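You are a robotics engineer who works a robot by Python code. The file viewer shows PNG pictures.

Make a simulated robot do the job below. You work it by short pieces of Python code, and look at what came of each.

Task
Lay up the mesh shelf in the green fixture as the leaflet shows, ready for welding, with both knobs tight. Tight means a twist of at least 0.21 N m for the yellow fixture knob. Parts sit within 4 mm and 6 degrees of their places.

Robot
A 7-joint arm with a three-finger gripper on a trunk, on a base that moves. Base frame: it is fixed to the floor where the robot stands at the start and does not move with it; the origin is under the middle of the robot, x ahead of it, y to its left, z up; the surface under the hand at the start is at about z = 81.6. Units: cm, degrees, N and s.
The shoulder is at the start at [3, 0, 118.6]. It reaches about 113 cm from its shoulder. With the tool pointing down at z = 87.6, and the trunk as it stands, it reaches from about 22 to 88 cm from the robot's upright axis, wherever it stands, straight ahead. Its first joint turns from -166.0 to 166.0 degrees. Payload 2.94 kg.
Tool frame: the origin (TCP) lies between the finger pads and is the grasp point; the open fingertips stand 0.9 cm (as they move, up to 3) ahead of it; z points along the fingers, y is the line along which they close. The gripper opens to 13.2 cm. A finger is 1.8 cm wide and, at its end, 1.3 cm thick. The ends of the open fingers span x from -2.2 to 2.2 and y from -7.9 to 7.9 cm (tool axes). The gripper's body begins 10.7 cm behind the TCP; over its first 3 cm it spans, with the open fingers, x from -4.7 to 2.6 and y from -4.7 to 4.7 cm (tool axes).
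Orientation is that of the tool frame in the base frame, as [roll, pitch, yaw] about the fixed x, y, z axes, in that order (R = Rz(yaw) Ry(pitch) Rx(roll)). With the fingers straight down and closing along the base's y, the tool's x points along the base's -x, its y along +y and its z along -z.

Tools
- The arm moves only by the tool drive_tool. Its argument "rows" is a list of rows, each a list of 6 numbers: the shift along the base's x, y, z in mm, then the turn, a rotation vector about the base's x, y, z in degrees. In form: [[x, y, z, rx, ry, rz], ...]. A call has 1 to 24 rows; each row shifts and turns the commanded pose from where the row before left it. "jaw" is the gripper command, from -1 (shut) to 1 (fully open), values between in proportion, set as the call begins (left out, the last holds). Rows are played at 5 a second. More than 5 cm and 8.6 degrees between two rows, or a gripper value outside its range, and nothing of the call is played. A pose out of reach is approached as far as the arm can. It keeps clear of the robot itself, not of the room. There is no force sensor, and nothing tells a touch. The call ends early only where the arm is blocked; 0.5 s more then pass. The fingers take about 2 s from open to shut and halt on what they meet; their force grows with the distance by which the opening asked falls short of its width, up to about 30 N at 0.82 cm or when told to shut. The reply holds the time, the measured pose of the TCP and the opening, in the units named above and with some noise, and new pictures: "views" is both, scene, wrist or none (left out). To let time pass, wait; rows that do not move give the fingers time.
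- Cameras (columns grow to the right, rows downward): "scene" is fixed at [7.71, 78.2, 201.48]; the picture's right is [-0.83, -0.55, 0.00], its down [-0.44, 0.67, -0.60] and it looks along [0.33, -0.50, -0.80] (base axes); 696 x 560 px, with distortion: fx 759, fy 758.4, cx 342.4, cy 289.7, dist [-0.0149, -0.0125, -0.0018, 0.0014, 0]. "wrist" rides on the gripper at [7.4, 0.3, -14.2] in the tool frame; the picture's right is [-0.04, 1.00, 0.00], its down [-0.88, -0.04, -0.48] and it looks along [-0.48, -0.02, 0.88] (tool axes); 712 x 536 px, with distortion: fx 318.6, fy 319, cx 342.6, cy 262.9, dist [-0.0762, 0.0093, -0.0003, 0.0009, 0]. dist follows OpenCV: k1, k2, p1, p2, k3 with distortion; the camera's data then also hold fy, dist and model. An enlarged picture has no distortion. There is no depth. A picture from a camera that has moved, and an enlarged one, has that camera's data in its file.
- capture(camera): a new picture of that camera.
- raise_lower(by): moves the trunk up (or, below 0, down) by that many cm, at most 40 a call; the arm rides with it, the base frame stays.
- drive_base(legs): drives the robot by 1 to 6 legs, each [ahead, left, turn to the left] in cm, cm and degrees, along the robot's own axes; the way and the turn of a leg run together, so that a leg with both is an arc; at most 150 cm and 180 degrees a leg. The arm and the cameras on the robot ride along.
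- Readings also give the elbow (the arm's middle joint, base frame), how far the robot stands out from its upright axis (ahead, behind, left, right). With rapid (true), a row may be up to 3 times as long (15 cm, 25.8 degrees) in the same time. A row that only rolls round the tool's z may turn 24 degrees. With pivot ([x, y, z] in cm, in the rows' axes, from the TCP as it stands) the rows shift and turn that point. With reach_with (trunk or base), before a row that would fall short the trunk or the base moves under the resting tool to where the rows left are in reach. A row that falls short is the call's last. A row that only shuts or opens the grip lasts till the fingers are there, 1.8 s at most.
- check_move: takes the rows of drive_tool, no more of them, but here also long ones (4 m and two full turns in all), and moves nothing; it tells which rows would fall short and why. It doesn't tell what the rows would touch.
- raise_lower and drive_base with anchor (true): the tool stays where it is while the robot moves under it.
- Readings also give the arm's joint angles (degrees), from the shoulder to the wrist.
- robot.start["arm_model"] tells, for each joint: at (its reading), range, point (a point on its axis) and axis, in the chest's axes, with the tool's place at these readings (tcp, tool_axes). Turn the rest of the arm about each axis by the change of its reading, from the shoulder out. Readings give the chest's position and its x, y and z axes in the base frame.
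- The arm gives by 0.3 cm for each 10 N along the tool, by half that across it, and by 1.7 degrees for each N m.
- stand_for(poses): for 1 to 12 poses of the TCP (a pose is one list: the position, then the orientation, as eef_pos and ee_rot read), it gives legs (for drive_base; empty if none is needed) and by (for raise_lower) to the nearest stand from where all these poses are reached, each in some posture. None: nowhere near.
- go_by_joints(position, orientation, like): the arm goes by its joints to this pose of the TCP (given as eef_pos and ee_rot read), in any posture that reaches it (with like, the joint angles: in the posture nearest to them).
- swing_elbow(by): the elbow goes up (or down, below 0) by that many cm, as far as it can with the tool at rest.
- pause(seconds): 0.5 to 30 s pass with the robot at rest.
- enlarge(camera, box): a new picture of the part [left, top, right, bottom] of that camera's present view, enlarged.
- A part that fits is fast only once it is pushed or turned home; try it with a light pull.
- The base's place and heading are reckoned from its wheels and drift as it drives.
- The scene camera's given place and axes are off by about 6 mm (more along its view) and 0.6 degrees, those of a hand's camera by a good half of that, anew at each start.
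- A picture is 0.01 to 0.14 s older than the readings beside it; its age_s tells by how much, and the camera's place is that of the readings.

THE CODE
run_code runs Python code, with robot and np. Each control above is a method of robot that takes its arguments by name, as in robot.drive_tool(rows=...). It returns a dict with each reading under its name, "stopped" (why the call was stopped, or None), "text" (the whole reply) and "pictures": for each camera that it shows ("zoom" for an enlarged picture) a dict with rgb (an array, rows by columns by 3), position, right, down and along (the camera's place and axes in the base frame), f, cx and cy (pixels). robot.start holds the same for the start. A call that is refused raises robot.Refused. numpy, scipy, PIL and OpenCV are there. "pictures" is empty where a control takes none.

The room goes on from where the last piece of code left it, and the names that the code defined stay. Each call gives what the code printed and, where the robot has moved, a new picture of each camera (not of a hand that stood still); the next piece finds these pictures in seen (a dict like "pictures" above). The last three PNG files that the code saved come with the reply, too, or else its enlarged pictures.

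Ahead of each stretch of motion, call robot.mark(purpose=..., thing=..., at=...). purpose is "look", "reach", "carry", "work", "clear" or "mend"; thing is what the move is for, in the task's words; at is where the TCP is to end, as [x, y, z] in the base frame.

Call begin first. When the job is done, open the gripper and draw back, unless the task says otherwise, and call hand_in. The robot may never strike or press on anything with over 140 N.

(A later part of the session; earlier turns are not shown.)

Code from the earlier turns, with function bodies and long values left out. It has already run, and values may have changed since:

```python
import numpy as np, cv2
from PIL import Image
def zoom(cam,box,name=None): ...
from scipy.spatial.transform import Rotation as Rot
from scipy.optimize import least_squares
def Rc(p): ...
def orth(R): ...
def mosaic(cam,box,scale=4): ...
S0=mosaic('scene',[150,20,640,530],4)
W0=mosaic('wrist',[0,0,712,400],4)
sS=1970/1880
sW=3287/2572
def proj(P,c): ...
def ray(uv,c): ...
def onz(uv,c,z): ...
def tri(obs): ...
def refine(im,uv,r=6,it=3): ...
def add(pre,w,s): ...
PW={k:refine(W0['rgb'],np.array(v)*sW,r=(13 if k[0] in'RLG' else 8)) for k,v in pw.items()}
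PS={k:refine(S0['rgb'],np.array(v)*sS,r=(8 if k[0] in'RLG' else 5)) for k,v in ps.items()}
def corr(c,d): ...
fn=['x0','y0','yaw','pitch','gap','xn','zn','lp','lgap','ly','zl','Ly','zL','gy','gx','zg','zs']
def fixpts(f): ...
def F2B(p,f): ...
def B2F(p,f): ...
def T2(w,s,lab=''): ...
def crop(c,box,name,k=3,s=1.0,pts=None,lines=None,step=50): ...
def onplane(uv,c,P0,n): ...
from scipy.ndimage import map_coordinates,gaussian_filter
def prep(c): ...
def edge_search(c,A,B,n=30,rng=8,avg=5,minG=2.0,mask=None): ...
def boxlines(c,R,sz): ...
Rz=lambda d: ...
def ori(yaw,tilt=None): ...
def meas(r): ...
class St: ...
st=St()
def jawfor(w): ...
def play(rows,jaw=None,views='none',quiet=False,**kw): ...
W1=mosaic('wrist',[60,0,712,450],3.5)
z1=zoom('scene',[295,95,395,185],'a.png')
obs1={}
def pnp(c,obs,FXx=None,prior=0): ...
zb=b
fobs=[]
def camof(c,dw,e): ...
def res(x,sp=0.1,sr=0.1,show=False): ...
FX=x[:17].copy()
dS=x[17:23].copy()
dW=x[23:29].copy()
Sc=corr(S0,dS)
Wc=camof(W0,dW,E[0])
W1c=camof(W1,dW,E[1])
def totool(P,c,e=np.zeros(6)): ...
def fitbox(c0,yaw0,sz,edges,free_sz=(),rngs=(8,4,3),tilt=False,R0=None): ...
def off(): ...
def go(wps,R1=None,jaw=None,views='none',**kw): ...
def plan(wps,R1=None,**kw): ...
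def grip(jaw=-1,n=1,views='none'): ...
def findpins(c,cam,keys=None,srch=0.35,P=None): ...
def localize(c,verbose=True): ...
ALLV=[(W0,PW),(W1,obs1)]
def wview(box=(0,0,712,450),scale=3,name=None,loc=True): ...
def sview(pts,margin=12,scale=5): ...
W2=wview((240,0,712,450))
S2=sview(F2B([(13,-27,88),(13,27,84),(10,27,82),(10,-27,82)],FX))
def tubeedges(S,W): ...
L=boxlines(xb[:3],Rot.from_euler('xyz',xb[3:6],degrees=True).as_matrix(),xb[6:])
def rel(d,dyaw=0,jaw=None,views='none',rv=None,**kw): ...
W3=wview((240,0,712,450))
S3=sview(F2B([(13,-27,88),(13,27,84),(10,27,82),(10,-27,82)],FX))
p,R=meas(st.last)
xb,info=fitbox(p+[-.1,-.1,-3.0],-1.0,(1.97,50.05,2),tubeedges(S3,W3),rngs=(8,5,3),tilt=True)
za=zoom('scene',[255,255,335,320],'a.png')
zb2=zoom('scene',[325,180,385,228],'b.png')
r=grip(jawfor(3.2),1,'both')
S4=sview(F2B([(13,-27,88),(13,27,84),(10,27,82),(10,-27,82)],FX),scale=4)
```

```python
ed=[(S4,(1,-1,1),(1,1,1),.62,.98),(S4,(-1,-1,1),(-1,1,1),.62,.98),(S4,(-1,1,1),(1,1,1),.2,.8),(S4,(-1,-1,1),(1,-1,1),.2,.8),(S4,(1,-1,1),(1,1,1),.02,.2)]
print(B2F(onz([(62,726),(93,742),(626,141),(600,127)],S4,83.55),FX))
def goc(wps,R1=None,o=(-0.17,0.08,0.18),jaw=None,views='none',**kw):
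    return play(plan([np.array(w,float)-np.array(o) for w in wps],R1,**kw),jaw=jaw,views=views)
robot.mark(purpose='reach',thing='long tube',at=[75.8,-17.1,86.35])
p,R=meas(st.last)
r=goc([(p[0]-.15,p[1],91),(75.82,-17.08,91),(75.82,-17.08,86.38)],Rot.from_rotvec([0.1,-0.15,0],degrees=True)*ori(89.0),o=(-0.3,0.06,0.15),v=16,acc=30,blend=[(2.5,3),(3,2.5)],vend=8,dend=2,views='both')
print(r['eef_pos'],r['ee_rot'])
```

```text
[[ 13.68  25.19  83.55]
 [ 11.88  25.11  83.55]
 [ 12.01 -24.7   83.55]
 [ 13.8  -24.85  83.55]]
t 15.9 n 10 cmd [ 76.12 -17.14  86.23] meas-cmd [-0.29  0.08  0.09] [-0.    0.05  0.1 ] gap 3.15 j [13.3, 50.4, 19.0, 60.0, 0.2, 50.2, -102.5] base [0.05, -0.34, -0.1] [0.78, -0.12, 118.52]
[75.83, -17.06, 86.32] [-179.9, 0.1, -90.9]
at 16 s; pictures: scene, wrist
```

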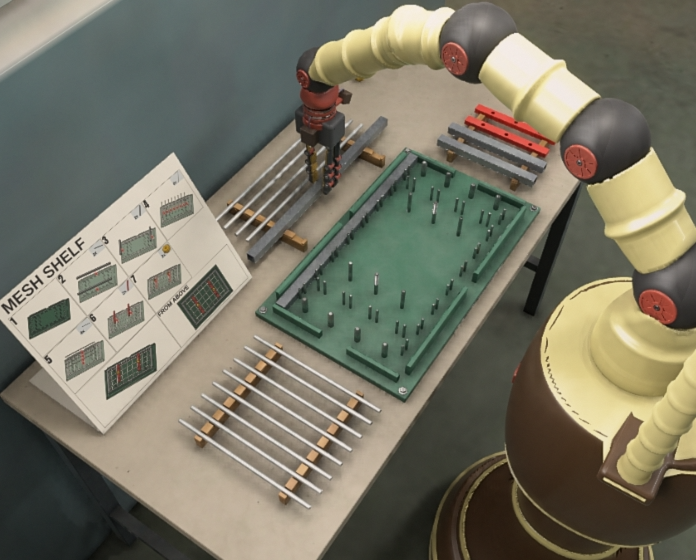

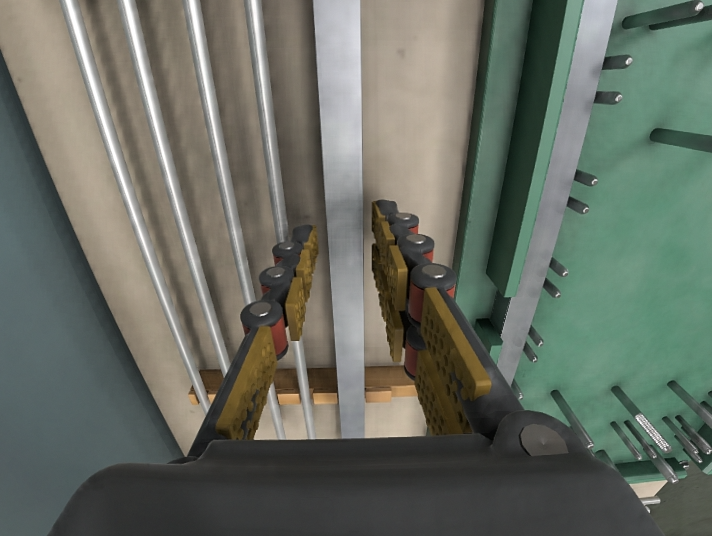

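```python
W5=wview((0,0,712,450))
r=grip(-1)
tg=F2B([-13.06,0,89.3],FX); print(tg)
robot.mark(purpose='carry',thing='long tube',at=[tg[0],tg[1],87.6])
r=goc([(75.83,-17.06,94.5),(tg[0],tg[1]+0.05,94.5),tg+[0,0.05,0]],Rot.from_rotvec([0.1,-0.15,0],degrees=True)*ori(88.85),o=(-0.03,0.13,0.17),v=20,acc=25,blend=[(5,7),(6,4)],vend=7,dend=2,views='both')
print(r['eef_pos'],r['ee_rot'])
```

```text
pins 9 / 9 rms 0.38 tool err [-0.05 -0.12  0.17  0.13  0.02  0.26]
t 17.7 n 1 cmd [ 76.12 -17.14  86.23] meas-cmd [-0.26  0.08  0.11] [-0.    0.15  0.1 ] gap 2.02 j [13.3, 50.6, 18.9, 59.9, 0.2, 50.4, -102.6] base [0.05, -0.34, -0.1] [0.76, -0.11, 118.52]
[ 37.98 -10.55  89.3 ]
t 21.5 n 17 cmd [ 38.01 -10.63  89.13] meas-cmd [-0.08  0.16  0.13] [-0.    0.15  0.25] gap 2.02 j [17.1, 2.5, 41.6, 118.1, 0.3, 17.7, -106.5] base [0.05, -0.34, -0.1] [0.37, 0.09, 118.77]
[37.93, -10.47, 89.26] [180.0, 0.1, -90.9]
at 22 s; pictures: scene, wrist, 162_zoom.png, 163_zoom.png, 164_zoom.png
```

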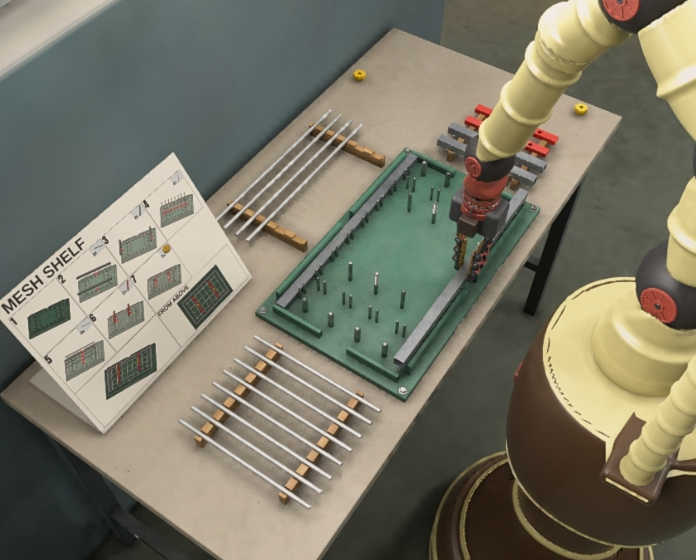

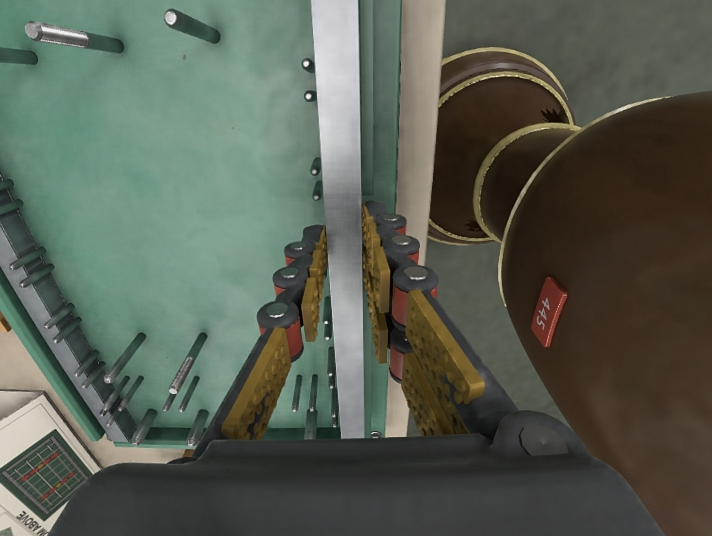

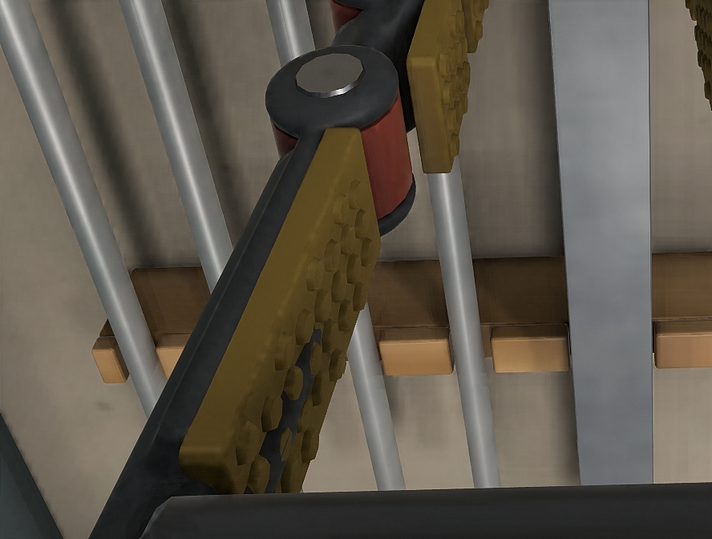

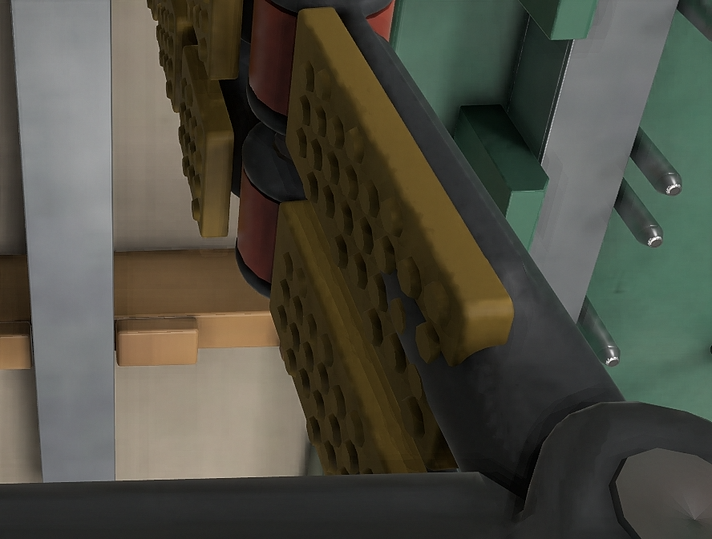

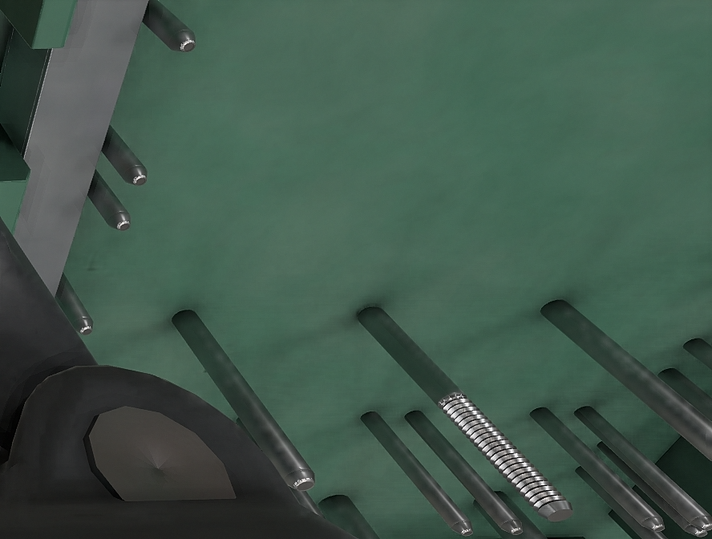

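```python
def meas_long(guess_dz=-2.95):
    W=wview((0,0,460,450)); S=sview(F2B([(-13,-27,88),(-13,27,84),(-15,27,82),(-15,-27,82)],FX))
    p,R=meas(st.last)
    xb,info=fitbox(p+[0,-.1,guess_dz],-1.0,(1.97,50.05,2),tubeedges(S,W),rngs=(12,6,3),tilt=True); print(xb,info)
    print('fix',B2F(xb[:3],FX),'yaw',xb[5]-FX[2])
    L=boxlines(xb[:3],Rot.from_euler('xyz',xb[3:6],degrees=True).as_matrix(),xb[6:])
    crop(S,[0,0,3000,3000],'a.png',1.2,lines=L,step=100)
    return xb
xb=meas_long()
```

```text
pins 20 / 21 rms 0.5 tool err [-0.21 -0.09 -0.15 -0.05 -0.01  0.18]
[ 37.97 -10.7   86.36  -0.14 -15.8   -0.81   1.97  50.05   2.  ] [(13, -0.3), (25, -0.4), (24, 0.3), (25, 0.1), (5, -1.9), (5, -1.5), (5, 2.8), (13, 2.2), (10, -0.7), (17, 2.5), (14, -0.1)]
fix [-13.06  -0.15  86.36] yaw 0.17862938525296423
at 22 s; pictures: a.png
```

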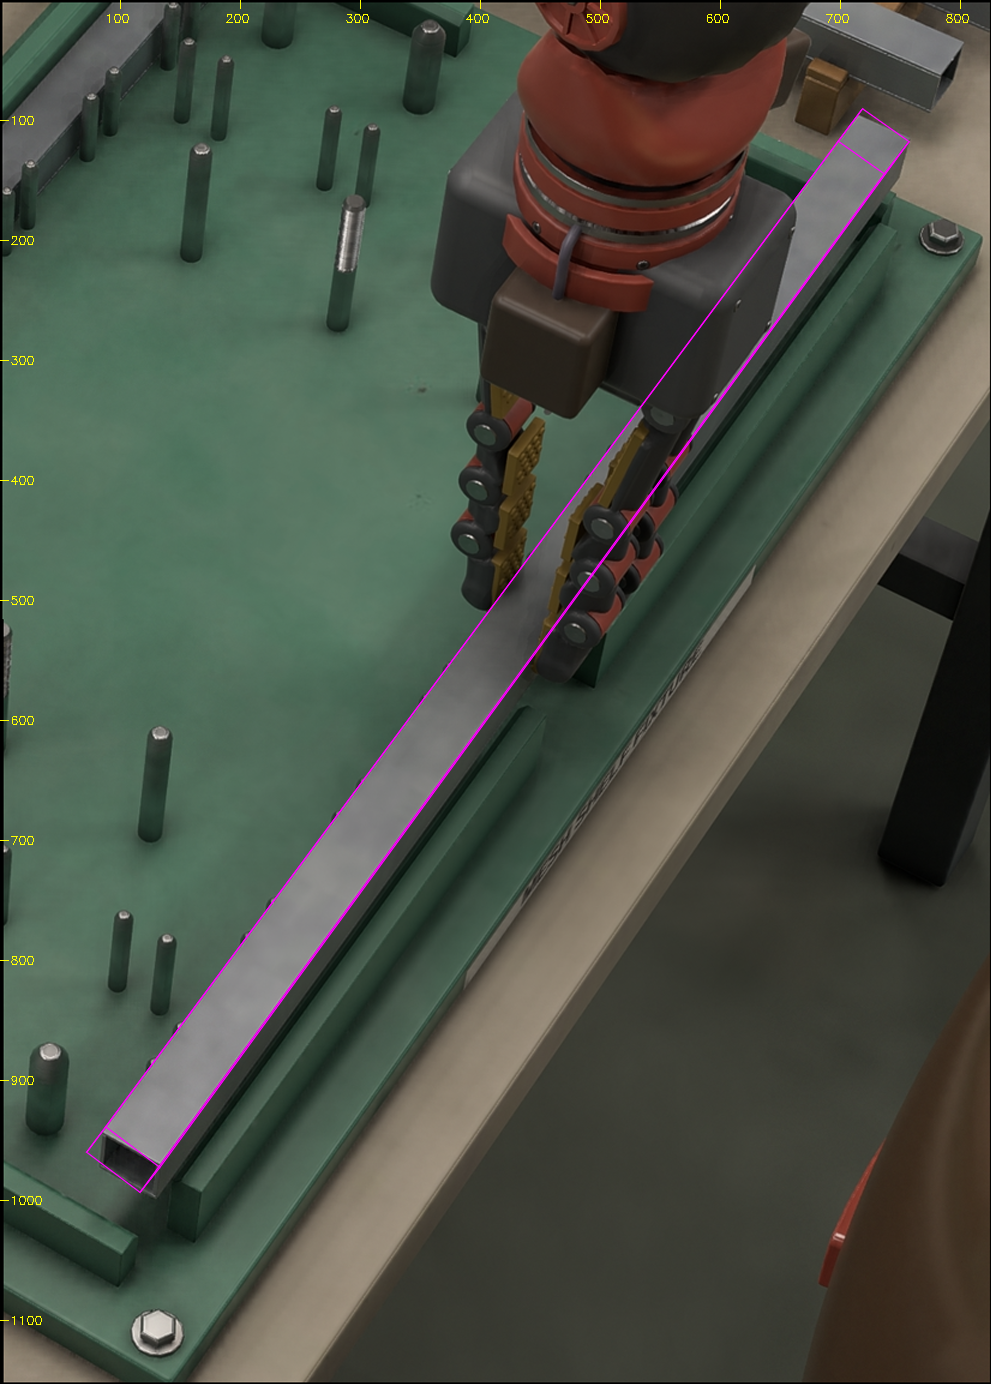

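```python
def topedges(S,W):
    return [(S,(1,-1,1),(1,1,1),.02,.12),(S,(1,-1,1),(1,1,1),.62,.98),(S,(-1,-1,1),(-1,1,1),.02,.2),(S,(-1,-1,1),(-1,1,1),.62,.98),(S,(-1,1,1),(1,1,1),.2,.8),(S,(-1,-1,1),(1,-1,1),.2,.8),
      (W,(1,-1,1),(1,1,1),.3,.48),(W,(-1,-1,1),(-1,1,1),.3,.44),(W,(1,-1,1),(1,1,1),.62,.88),(W,(-1,-1,1),(-1,1,1),.68,.88)]
def meas_long(guess_dz=-2.95):
    global Wl,Sl
    Wl=wview((0,0,460,450)); Sl=sview(F2B([(-13,-27,88),(-13,27,84),(-15,27,82),(-15,-27,82)],FX))
    p,R=meas(st.last)
    xb,info=fitbox(p+Wl['e'][:3]+[0,0,guess_dz],-1.0,(1.96,50.05,2),topedges(Sl,Wl),rngs=(7,4,3)); print(xb,info)
    print('fix',B2F(xb[:3],FX),'yaw',xb[5]-FX[2])
    L=boxlines(xb[:3],Rot.from_euler('xyz',xb[3:6],degrees=True).as_matrix(),xb[6:])
    crop(Sl,[0,0,3000,3000],'a.png',1.2,lines=L,step=100)
    return xb
xb=meas_long()
```

```text
pins 20 / 21 rms 0.49 tool err [-0.21 -0.09 -0.15 -0.05 -0.01  0.19]
[ 37.74 -10.65  86.24  -0.    -0.    -0.87   1.96  50.05   2.  ] [(7, 1.0), (25, 0.1), (13, 0.0), (25, -0.6), (5, -0.4), (5, 1.8), (13, -0.2), (10, -0.1), (18, 0.7), (14, -0.0)]
fix [-13.3   -0.1   86.24] yaw 0.12593842206811434
at 22 s; pictures: a.png
```

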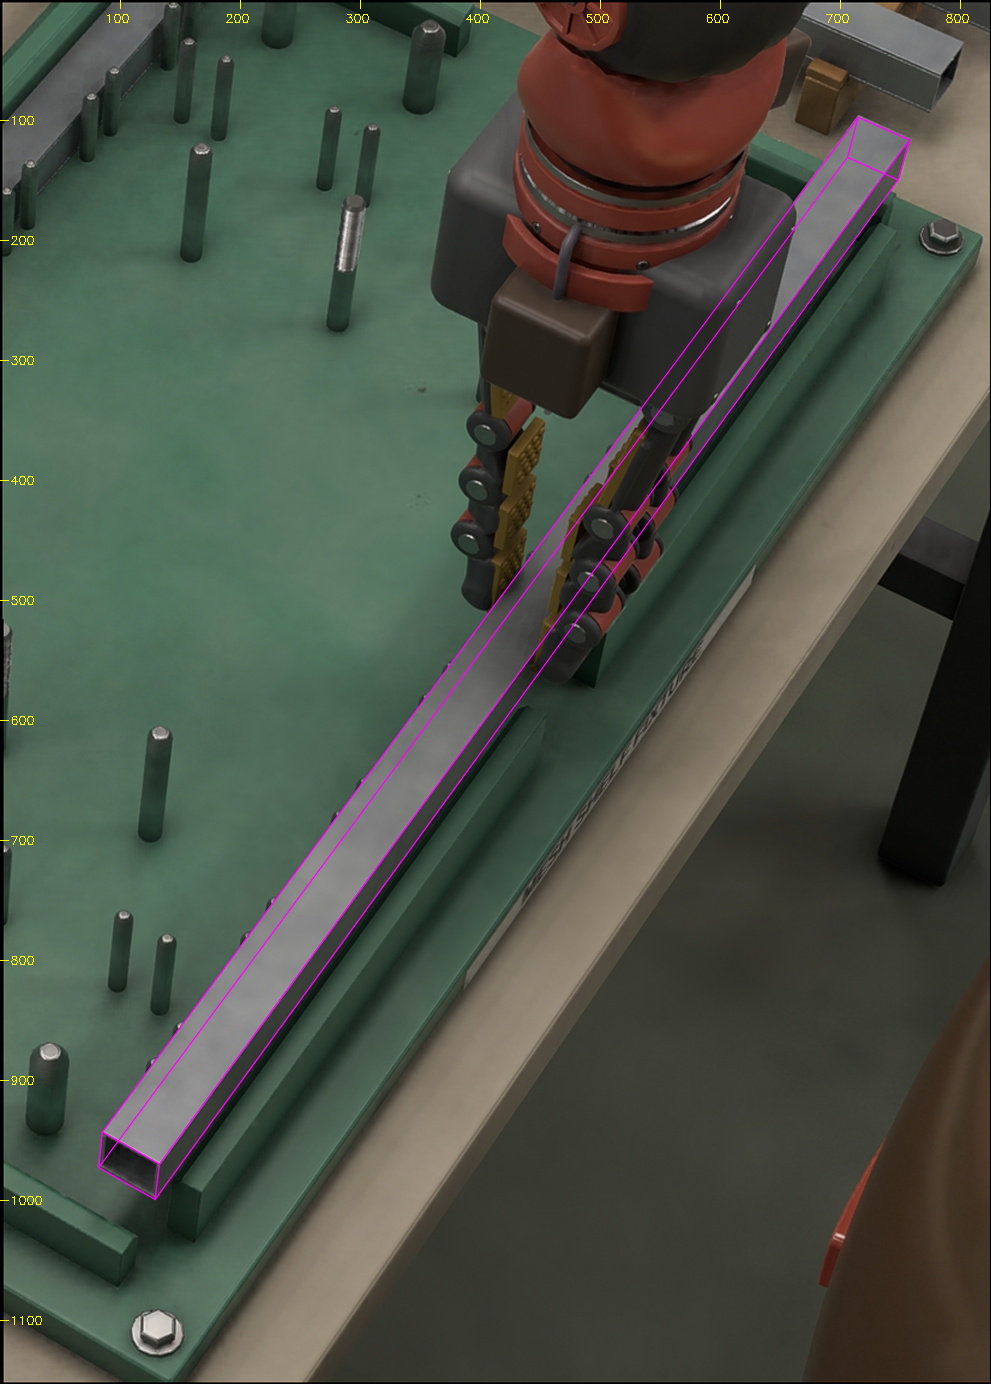

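```python
r=rel([(0.27,0.1,-0.45),(0.27,0.1,-1.62)],-0.1,v=4,rot=(0,.4),blend=0.3,views='both')
xb=meas_long()
```

```text
t 22.8 n 4 cmd [ 38.28 -10.53  87.51] meas-cmd [-0.25  0.15  0.23] [-0.    0.15  0.35] gap 2.02 j [16.8, 4.4, 42.8, 116.9, 0.5, 15.8, -106.3] base [0.05, -0.34, -0.1] [0.36, 0.09, 118.77]
pins 18 / 18 rms 0.72 tool err [-0.09 -0.13 -0.17 -0.02  0.03  0.17]
[ 37.92 -10.49  84.82  -0.    -0.    -0.93   1.96  50.05   2.  ] [(7, 1.8), (25, 0.1), (13, 0.7), (25, -0.7), (5, -0.4), (5, 1.1), (13, -0.6), (10, -0.2), (18, 0.7), (14, 0.4)]
fix [-13.12   0.06  84.82] yaw 0.06334823492951291
at 23 s; pictures: scene, wrist, a.png
```

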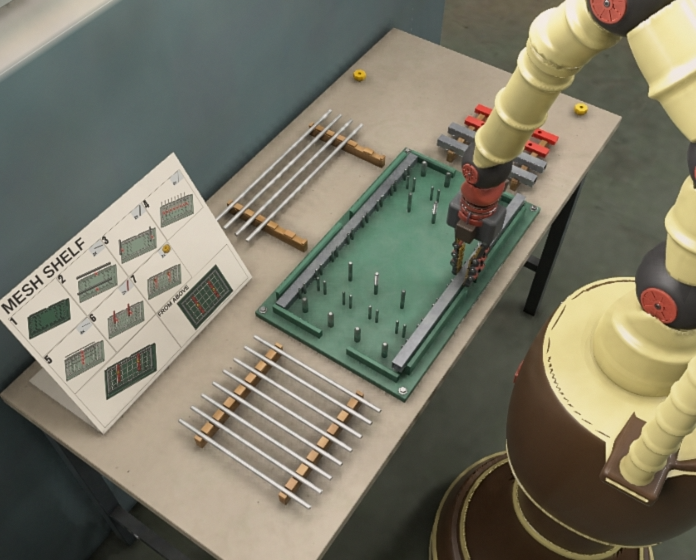

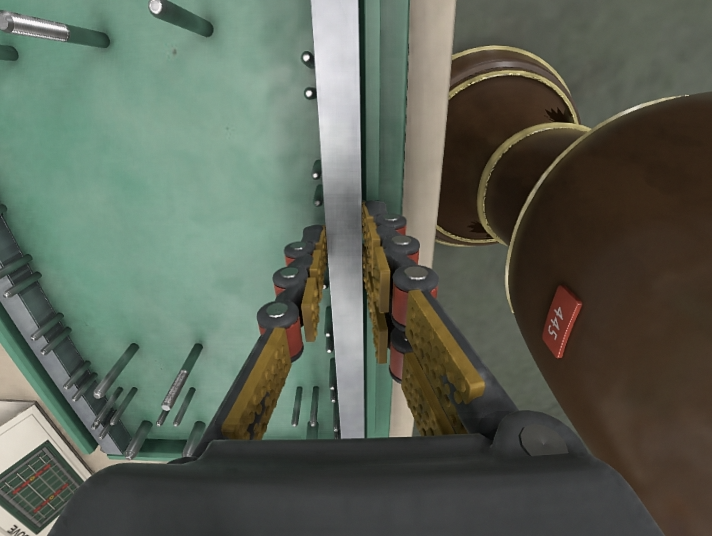

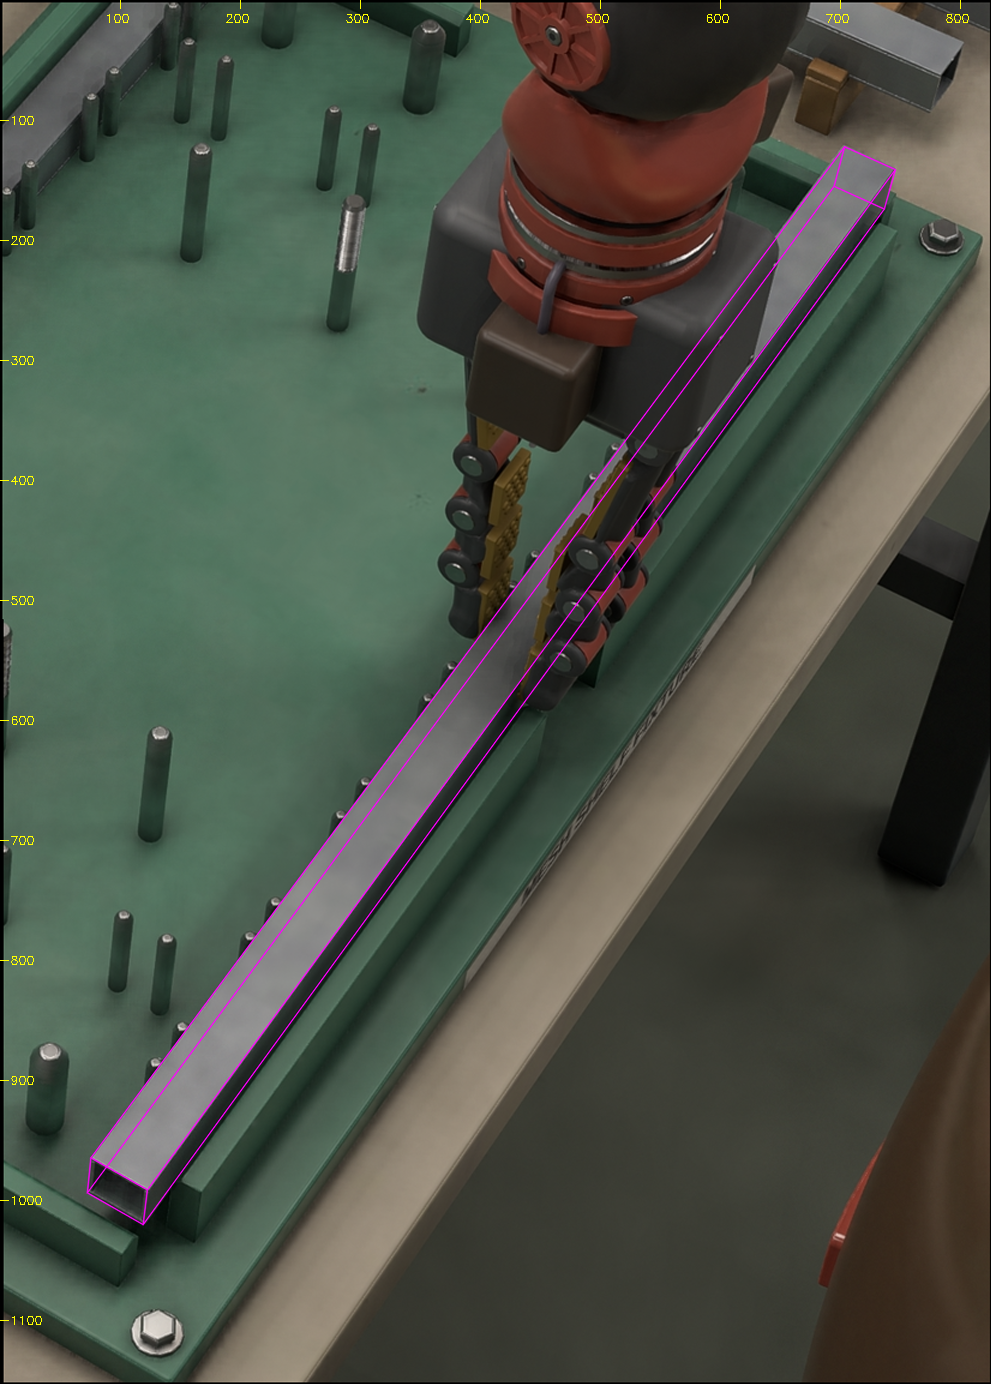

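```python
robot.mark(purpose='clear',thing='long tube',at=[38,-10.5,87.7])
r=grip(jawfor(3.2),1,'both')
for nm,c0 in(('s1_',(49.5,-43.35,83.25)),('s2_',(49.45,-48.35,83.25))):
    ed=[(Sc,(-1,-1,1),(1,-1,1),.05,.95),(Sc,(-1,1,1),(1,1,1),.05,.95),(Sc,(-1,1,-1),(1,1,-1),.25,.75),(Sc,(1,-1,1),(1,1,1),.2,.8),(Sc,(-1,-1,1),(-1,1,1),.2,.8),
        (Wc,(-1,-1,1),(1,-1,1),.05,.95),(Wc,(-1,1,1),(1,1,1),.05,.95),(Wc,(1,-1,1),(1,1,1),.2,.8),(Wc,(-1,-1,1),(-1,1,1),.2,.8)]
    xb,info=fitbox(c0,-0.8,(24,1.97,2),ed,free_sz=(0,),rngs=(12,6,3)); print(nm,xb,info); globals()[nm]=xb
L=boxlines(s1_[:3],Rz(s1_[5]),s1_[6:])+boxlines(s2_[:3],Rz(s2_[5]),s2_[6:])
# end fences (model guess)
for sv in(-1,1):
  for su in(-1,1): L+=boxlines(F2B([su*8.45,sv*25.7,82.55],FX),Rz(FX[2]),(10.9,1.0,2.0))
o=crop(Wc,[20,280,900,960],'a.png',1.2,sW,lines=L,step=100)
o=crop(Sc,[1020,300,1580,760],'b.png',2,sS,lines=L,step=100)
o=crop(Sc,[400,1020,1020,1470],'c.png',2,sS,lines=L,step=100)
```

```text
t 24.2 n 1 cmd [ 38.28 -10.53  87.51] meas-cmd [-0.15  0.13  0.19] [-0.    0.15  0.35] gap 3.15 j [16.9, 4.5, 42.8, 116.7, 0.4, 16.0, -106.4] base [0.05, -0.34, -0.1] [0.33, 0.1, 118.78]
s1_ [ 49.48 -43.51  83.19  -0.     0.    -0.93  24.03   1.97   2.  ] [(25, -0.0), (25, -0.6), (18, 2.8), (5, -0.3), (5, 1.2), (25, 0.5), (25, -0.3), (5, 0.2), (5, -0.3)]
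s2_ [ 49.42 -48.66  83.07  -0.     0.    -0.92  24.09   1.97   2.  ] [(25, 0.0), (25, -0.5), (18, 2.6), (5, -0.3), (5, 1.8), (25, 0.8), (25, -0.4), (5, 0.2), (5, -0.2)]
at 24 s; pictures: scene, wrist, a.png, b.png, c.png
```

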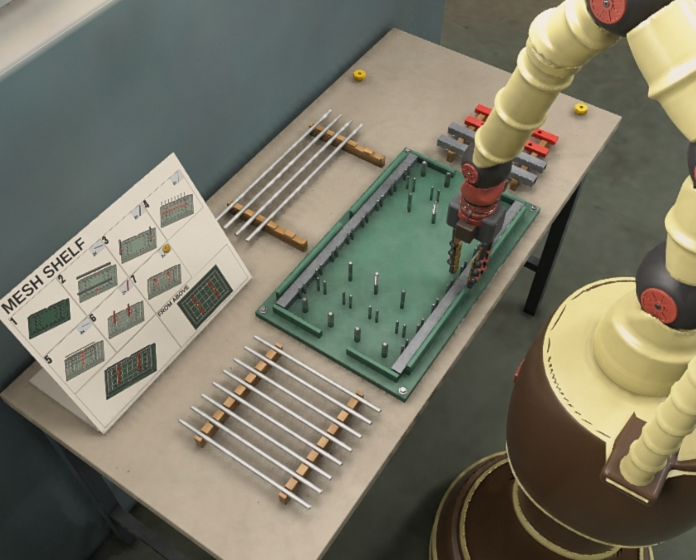

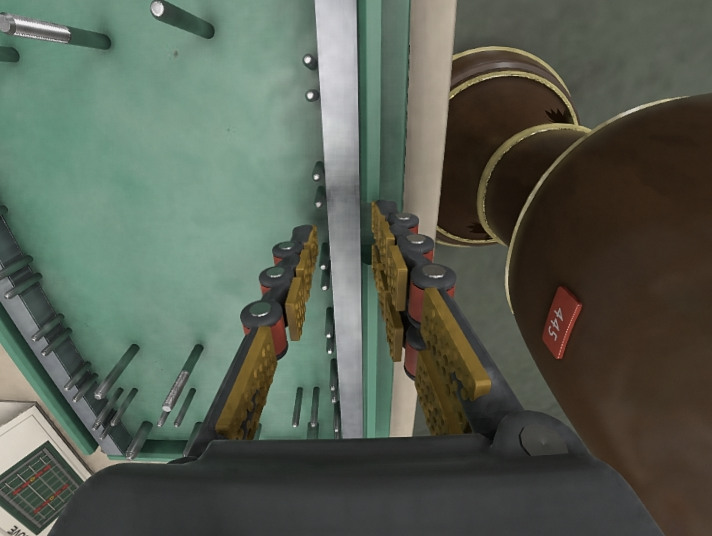

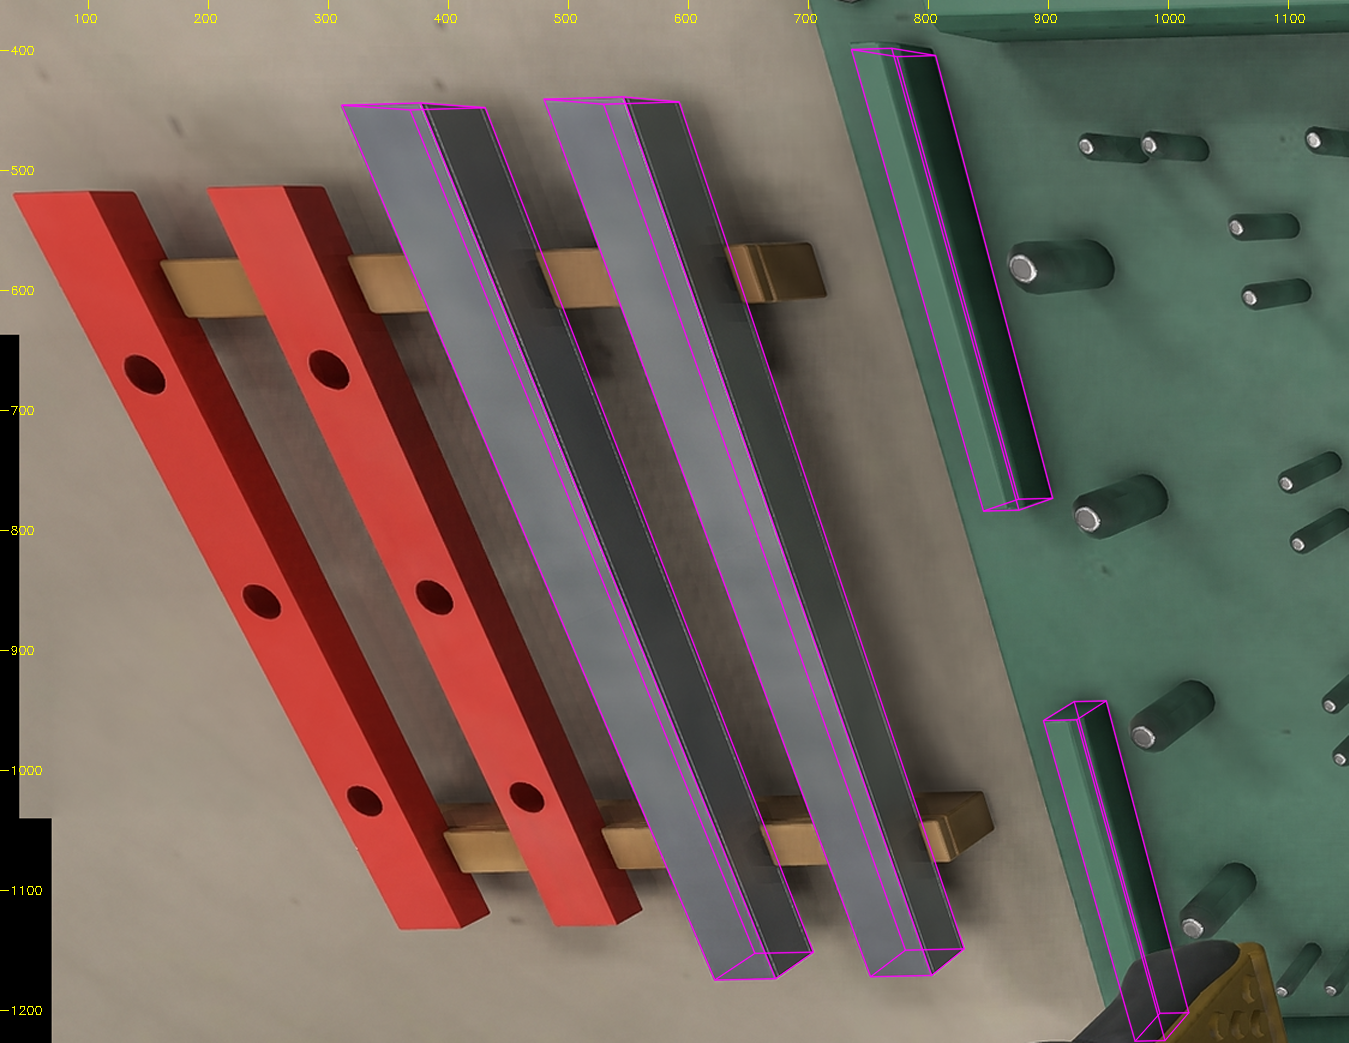

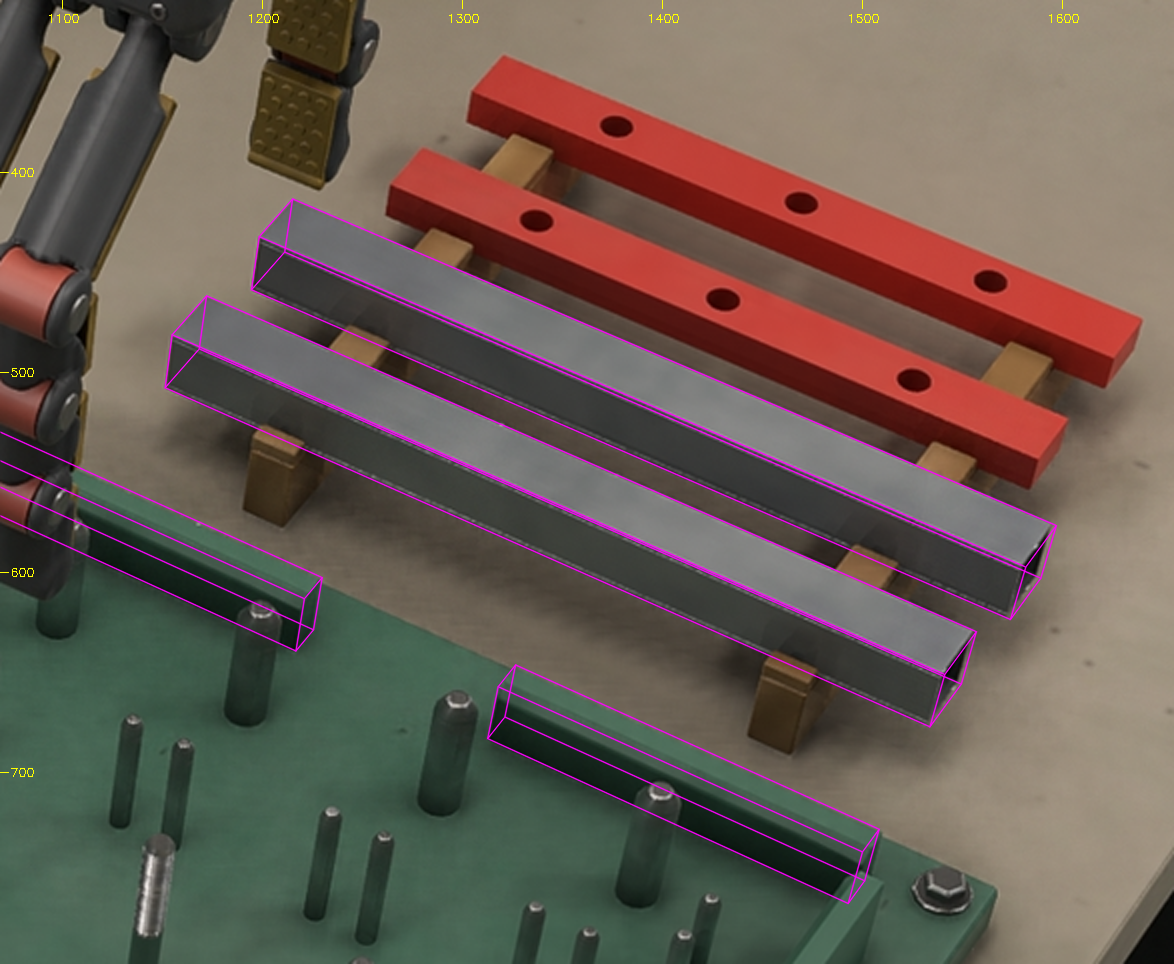

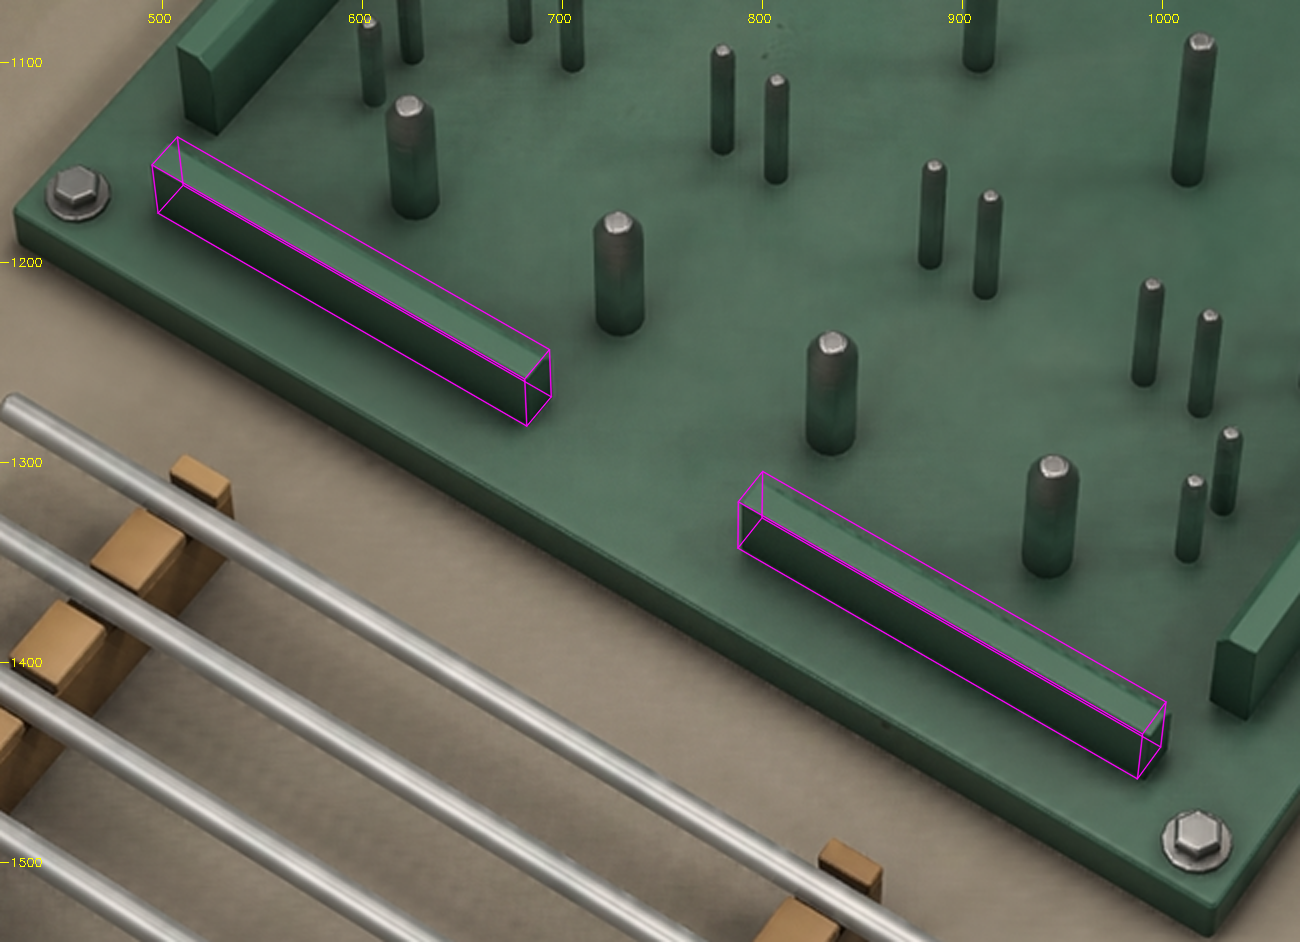

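```python
def edge_uv(cam,A,B,axis,n=20,rng=6):
    """follow the edge near fixture segment A-B; return the fixture coords on its height plane"""
    pts=edge_search(cam,F2B(A,FX),F2B(B,FX),n=n,rng=rng,avg=4)
    if not pts: return np.zeros((0,3))
    return B2F(onz([p[1] for p in pts],cam,A[2]),FX)
W6=wview((200,0,460,450),scale=5)
S6=sview(F2B([(-15,-27,84),(-15,27,84),(15,27,82),(15,-27,82)],FX),scale=4)
for cam,nm,u,v0,v1 in[(W6,'near in',-12.1,-9,9),(W6,'near in',-12.1,9,20),(W5,'far in',12.05,-17,-1),(S6,'near in',-12.1,21,24.8),(S6,'near in',-12.1,4.5,6.5),(S6,'near in',-12.1,-24.5,-22),(S6,'far in',12.05,21,24.8),(S6,'far in',12.05,-24.8,-21.5),(S6,'far in',12.05,-1.5,1.5),(S6,'far out',14.05,23.5,24.9)]:
    q=edge_uv(cam,(u,v0,83.55),(u,v1,83.55),0,rng=5); print(nm,v0,v1,np.percentile(q[:,0],[25,50,75]) if len(q) else None)
Image.fromarray(S6['rgb']).save('a.png')
```

```text
pins 12 / 13 rms 0.94 tool err [-0.14 -0.1   0.01  0.    0.02  0.21]
near in -9 9 [-12.09 -12.09 -12.08]
near in 9 20 [-12.08 -12.08 -12.08]
far in -17 -1 [12.1  12.12 12.14]
near in 21 24.8 [-12.12 -12.12 -12.12]
near in 4.5 6.5 [-12.1  -12.1  -12.09]
near in -24.5 -22 [-12.07 -12.06 -12.06]
far in 21 24.8 [11.89 11.89 11.9 ]
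far in -24.8 -21.5 [12.08 12.08 12.08]
far in -1.5 1.5 [11.99 11.99 11.99]
far out 23.5 24.9 [13.89 13.89 13.89]
at 24 s; pictures: a.png
```

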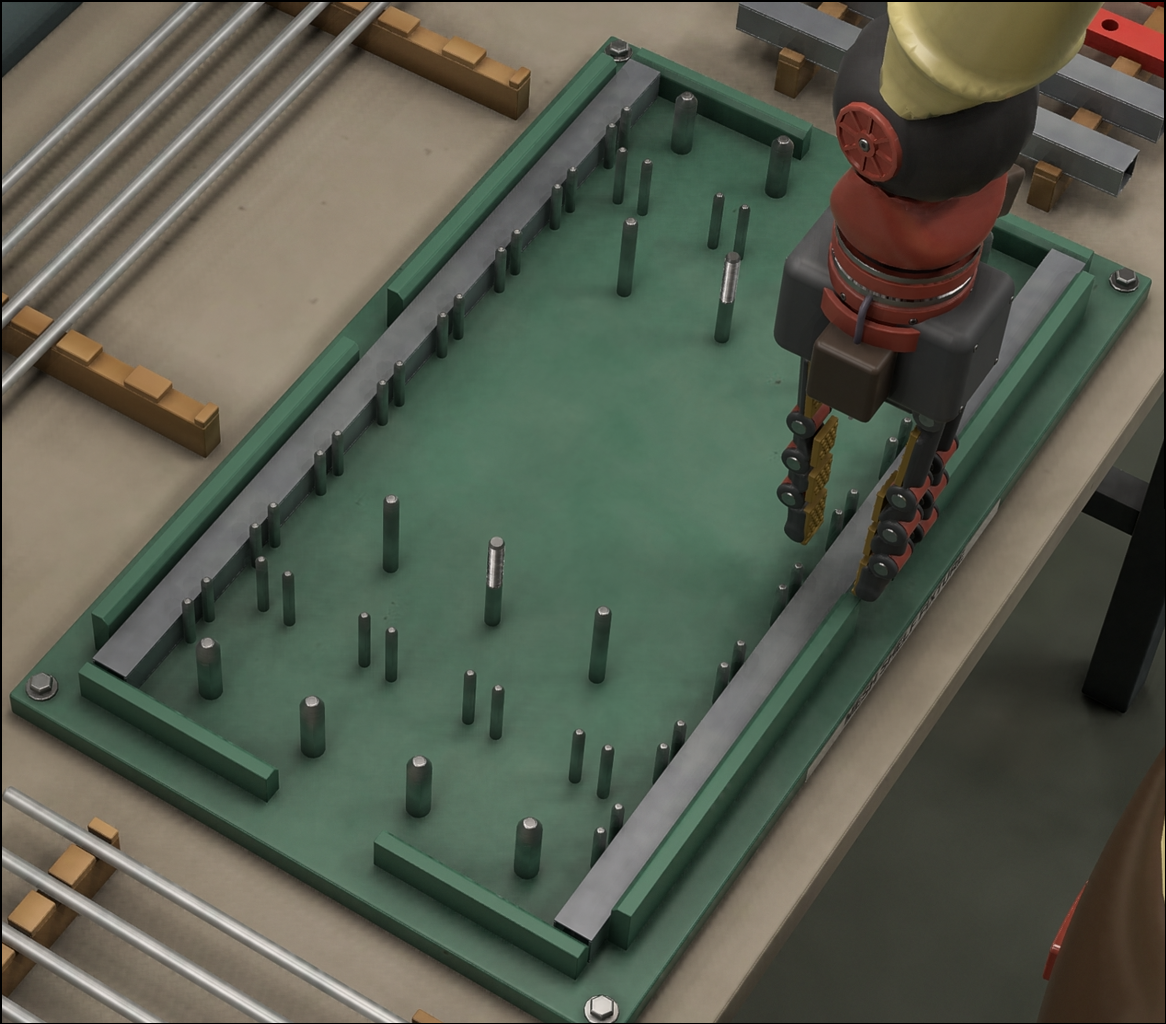

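```python
def bundle(VV,sp=0.07,sr=0.1,extra=None):
    n=len(VV)
    def res(x):
        f=x[:17]; ds=x[17:23]; dw=x[23:29]; fj=x[29:41].reshape(2,3,2); hw=x[41:44]; E=x[44:].reshape(n,6); P=fixpts(f)
        cs=corr(S0,ds); wc=[camof(c,dw,e) for (c,o),e in zip(VV,E)]
        cams=dict(z1=corr(z1,ds),zb=corr(zb,ds),W0=wc[0],W1=wc[1])
        r=[(proj([P[k] for k in PS],cs)-np.array(list(PS.values()))).ravel()/0.8]
        for cam,(c,o) in zip(wc,VV): r.append((proj([P[k] for k in o],cam)-np.array(list(o.values()))).ravel()/0.9)
        for vn,s,side,fc,face,j,uv in fobs:
            c=VV[s][0]; pt=np.array([fc*1.3+face*hw[j],side*fj[s,j,0],fj[s,j,1]])
            Pb=c['tcp']+E[s,:3]+(Rot.from_rotvec(E[s,3:],degrees=True)*c['Rt']).apply(pt)
            r.append((proj(Pb,cams[vn])[0]-uv)/2.0)
        r+=[ds/np.array([.4,.4,.8,.4,.4,.4]),dw/np.array([.2,.2,.3,.25,.25,.25]),(E/np.array([sp]*3+[sr]*3)).ravel(),[(f[3]-5.6)/0.004,(f[5]-11.6)/0.02,(f[6]-84.6)/0.2]]
        return np.concatenate(r)
    x0=np.r_[FX,dS,dW,[7.85,-2.3,7.95,-4.9,8,-7.5,2.9,-.2,2.9,-2.7,3,-5.3],[1.15]*3,np.zeros(6*n)]
    s=least_squares(res,x0,loss='soft_l1'); x=s.x
    print(dict(zip(fn,np.round(x[:17],3).tolist()))); print('dS',x[17:23],'dW',x[23:29]); print(x[29:44])
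    for (c,o),e in zip(VV,x[44:].reshape(n,6)): print(c['tcp'],round(c['Rt'].as_euler('xyz',degrees=True)[2]),len(o),e)
    return x
xB=bundle(ALLV)
```

```text
{'x0': 51.138, 'y0': -10.668, 'yaw': -1.044, 'pitch': 5.599, 'gap': 1.559, 'xn': 11.611, 'zn': 84.622, 'lp': 5.993, 'lgap': 1.554, 'ly': 16.792, 'zl': 85.437, 'Ly': 22.308, 'zL': 85.291, 'gy': 11.211, 'gx': 6.001, 'zg': 86.893, 'zs': 87.876}
dS [-0.58  0.03  0.25 -0.12  0.18  0.21] dW [-0.17 -0.13 -0.13 -0.06 -0.05 -0.03]
[ 7.83 -2.29  7.92 -4.86  7.99 -7.45  2.87 -0.21  2.93 -2.74  2.99 -5.28  1.17  1.14  1.13]
[ 48.92 -12.06 113.71] -180 59 [ 0.1   0.17 -0.01  0.01  0.09  0.02]
[ 70.98 -16.81  95.24] -91 27 [-0.   -0.02  0.05  0.07  0.08 -0.12]
[ 64.37 -10.91  89.51] -91 19 [-0.05 -0.    0.01  0.1   0.2  -0.07]
[ 64.12 -11.07  87.73] -91 18 [ 0.08 -0.01  0.01  0.07  0.17 -0.08]
[ 75.83 -17.06  86.32] -91 9 [-0.03 -0.03  0.22  0.1   0.03  0.11]
[ 37.93 -10.47  89.26] -91 20 [-0.07  0.01 -0.07 -0.11 -0.08  0.05]
[ 37.93 -10.47  89.26] -91 20 [-0.07  0.01 -0.07 -0.11 -0.08  0.05]
[ 38.03 -10.38  87.74] -91 18 [ 0.05 -0.03 -0.09 -0.05 -0.04  0.05]
[ 38.13 -10.4   87.7 ] -91 12 [ 0.01 -0.    0.06  0.02  0.01  0.1 ]
at 24 s; pictures: none, as the robot has not moved
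```

```python
def apply_bundle(x):
    global FX,dS,dW,Sc,Wc,W1c,EE,ZP
    FX=x[:17].copy(); dS=x[17:23].copy(); dW=x[23:29].copy(); EE=x[44:].reshape(-1,6)
    Sc=corr(S0,dS); Wc=camof(W0,dW,EE[0]); W1c=camof(W1,dW,EE[1]); ZP=FX[6]-3.0
apply_bundle(xB); del ALLV[6]
for nm,c0 in(('s1_',(49.55,-43.35,83.3)),('s2_',(49.5,-48.4,83.3))):
    ed=[(Sc,(-1,-1,1),(1,-1,1),.05,.95),(Sc,(-1,1,1),(1,1,1),.05,.95),(Sc,(1,-1,1),(1,1,1),.2,.8),(Sc,(-1,-1,1),(-1,1,1),.2,.8),
        (Wc,(-1,-1,1),(1,-1,1),.05,.95),(Wc,(-1,1,1),(1,1,1),.05,.95),(Wc,(1,-1,1),(1,1,1),.2,.8),(Wc,(-1,-1,1),(-1,1,1),.2,.8)]
    xb,info=fitbox(c0,-0.9,(24,1.97,2),ed,free_sz=(0,),rngs=(8,5,3)); print(nm,xb,info); globals()[nm]=xb
robot.mark(purpose='reach',thing='short tube',at=[s1_[0],s1_[1],86.0])
p,R=meas(st.last)
r=goc([(p[0],p[1],94),(s1_[0],s1_[1],94),(s1_[0],s1_[1],89.0)],ori(s1_[5]),o=(-0.2,0.2,0.17),v=22,acc=35,blend=[(4,6),(6,4)],rot=(0.06,0.93),views='both')
print(r['eef_pos'],r['ee_rot'])
```

```text
s1_ [ 49.57 -43.32  83.25  -0.     0.    -0.99  23.97   1.97   2.  ] [(25, 0.1), (25, -0.4), (5, -0.2), (5, 1.4), (25, 0.4), (25, -0.3), (5, 0.1), (5, -0.3)]
s2_ [ 49.5  -48.42  83.16  -0.     0.    -0.98  24.01   1.97   2.  ] [(25, 0.0), (25, -0.5), (5, -0.2), (5, 1.6), (25, 0.6), (25, -0.3), (5, 0.1), (5, -0.2)]
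t 28.9 n 17 cmd [ 49.77 -43.52  88.83] meas-cmd [-0.1  -0.02 -0.02] [ 0.3  -0.    0.09] gap 3.15 j [43.2, 32.6, 28.1, 79.3, 0.2, 39.8, -42.5] base [0.05, -0.34, -0.1] [0.46, -0.32, 118.8]
[49.67, -43.54, 88.81] [179.7, 0.0, 179.1]
at 29 s; pictures: scene, wrist
```

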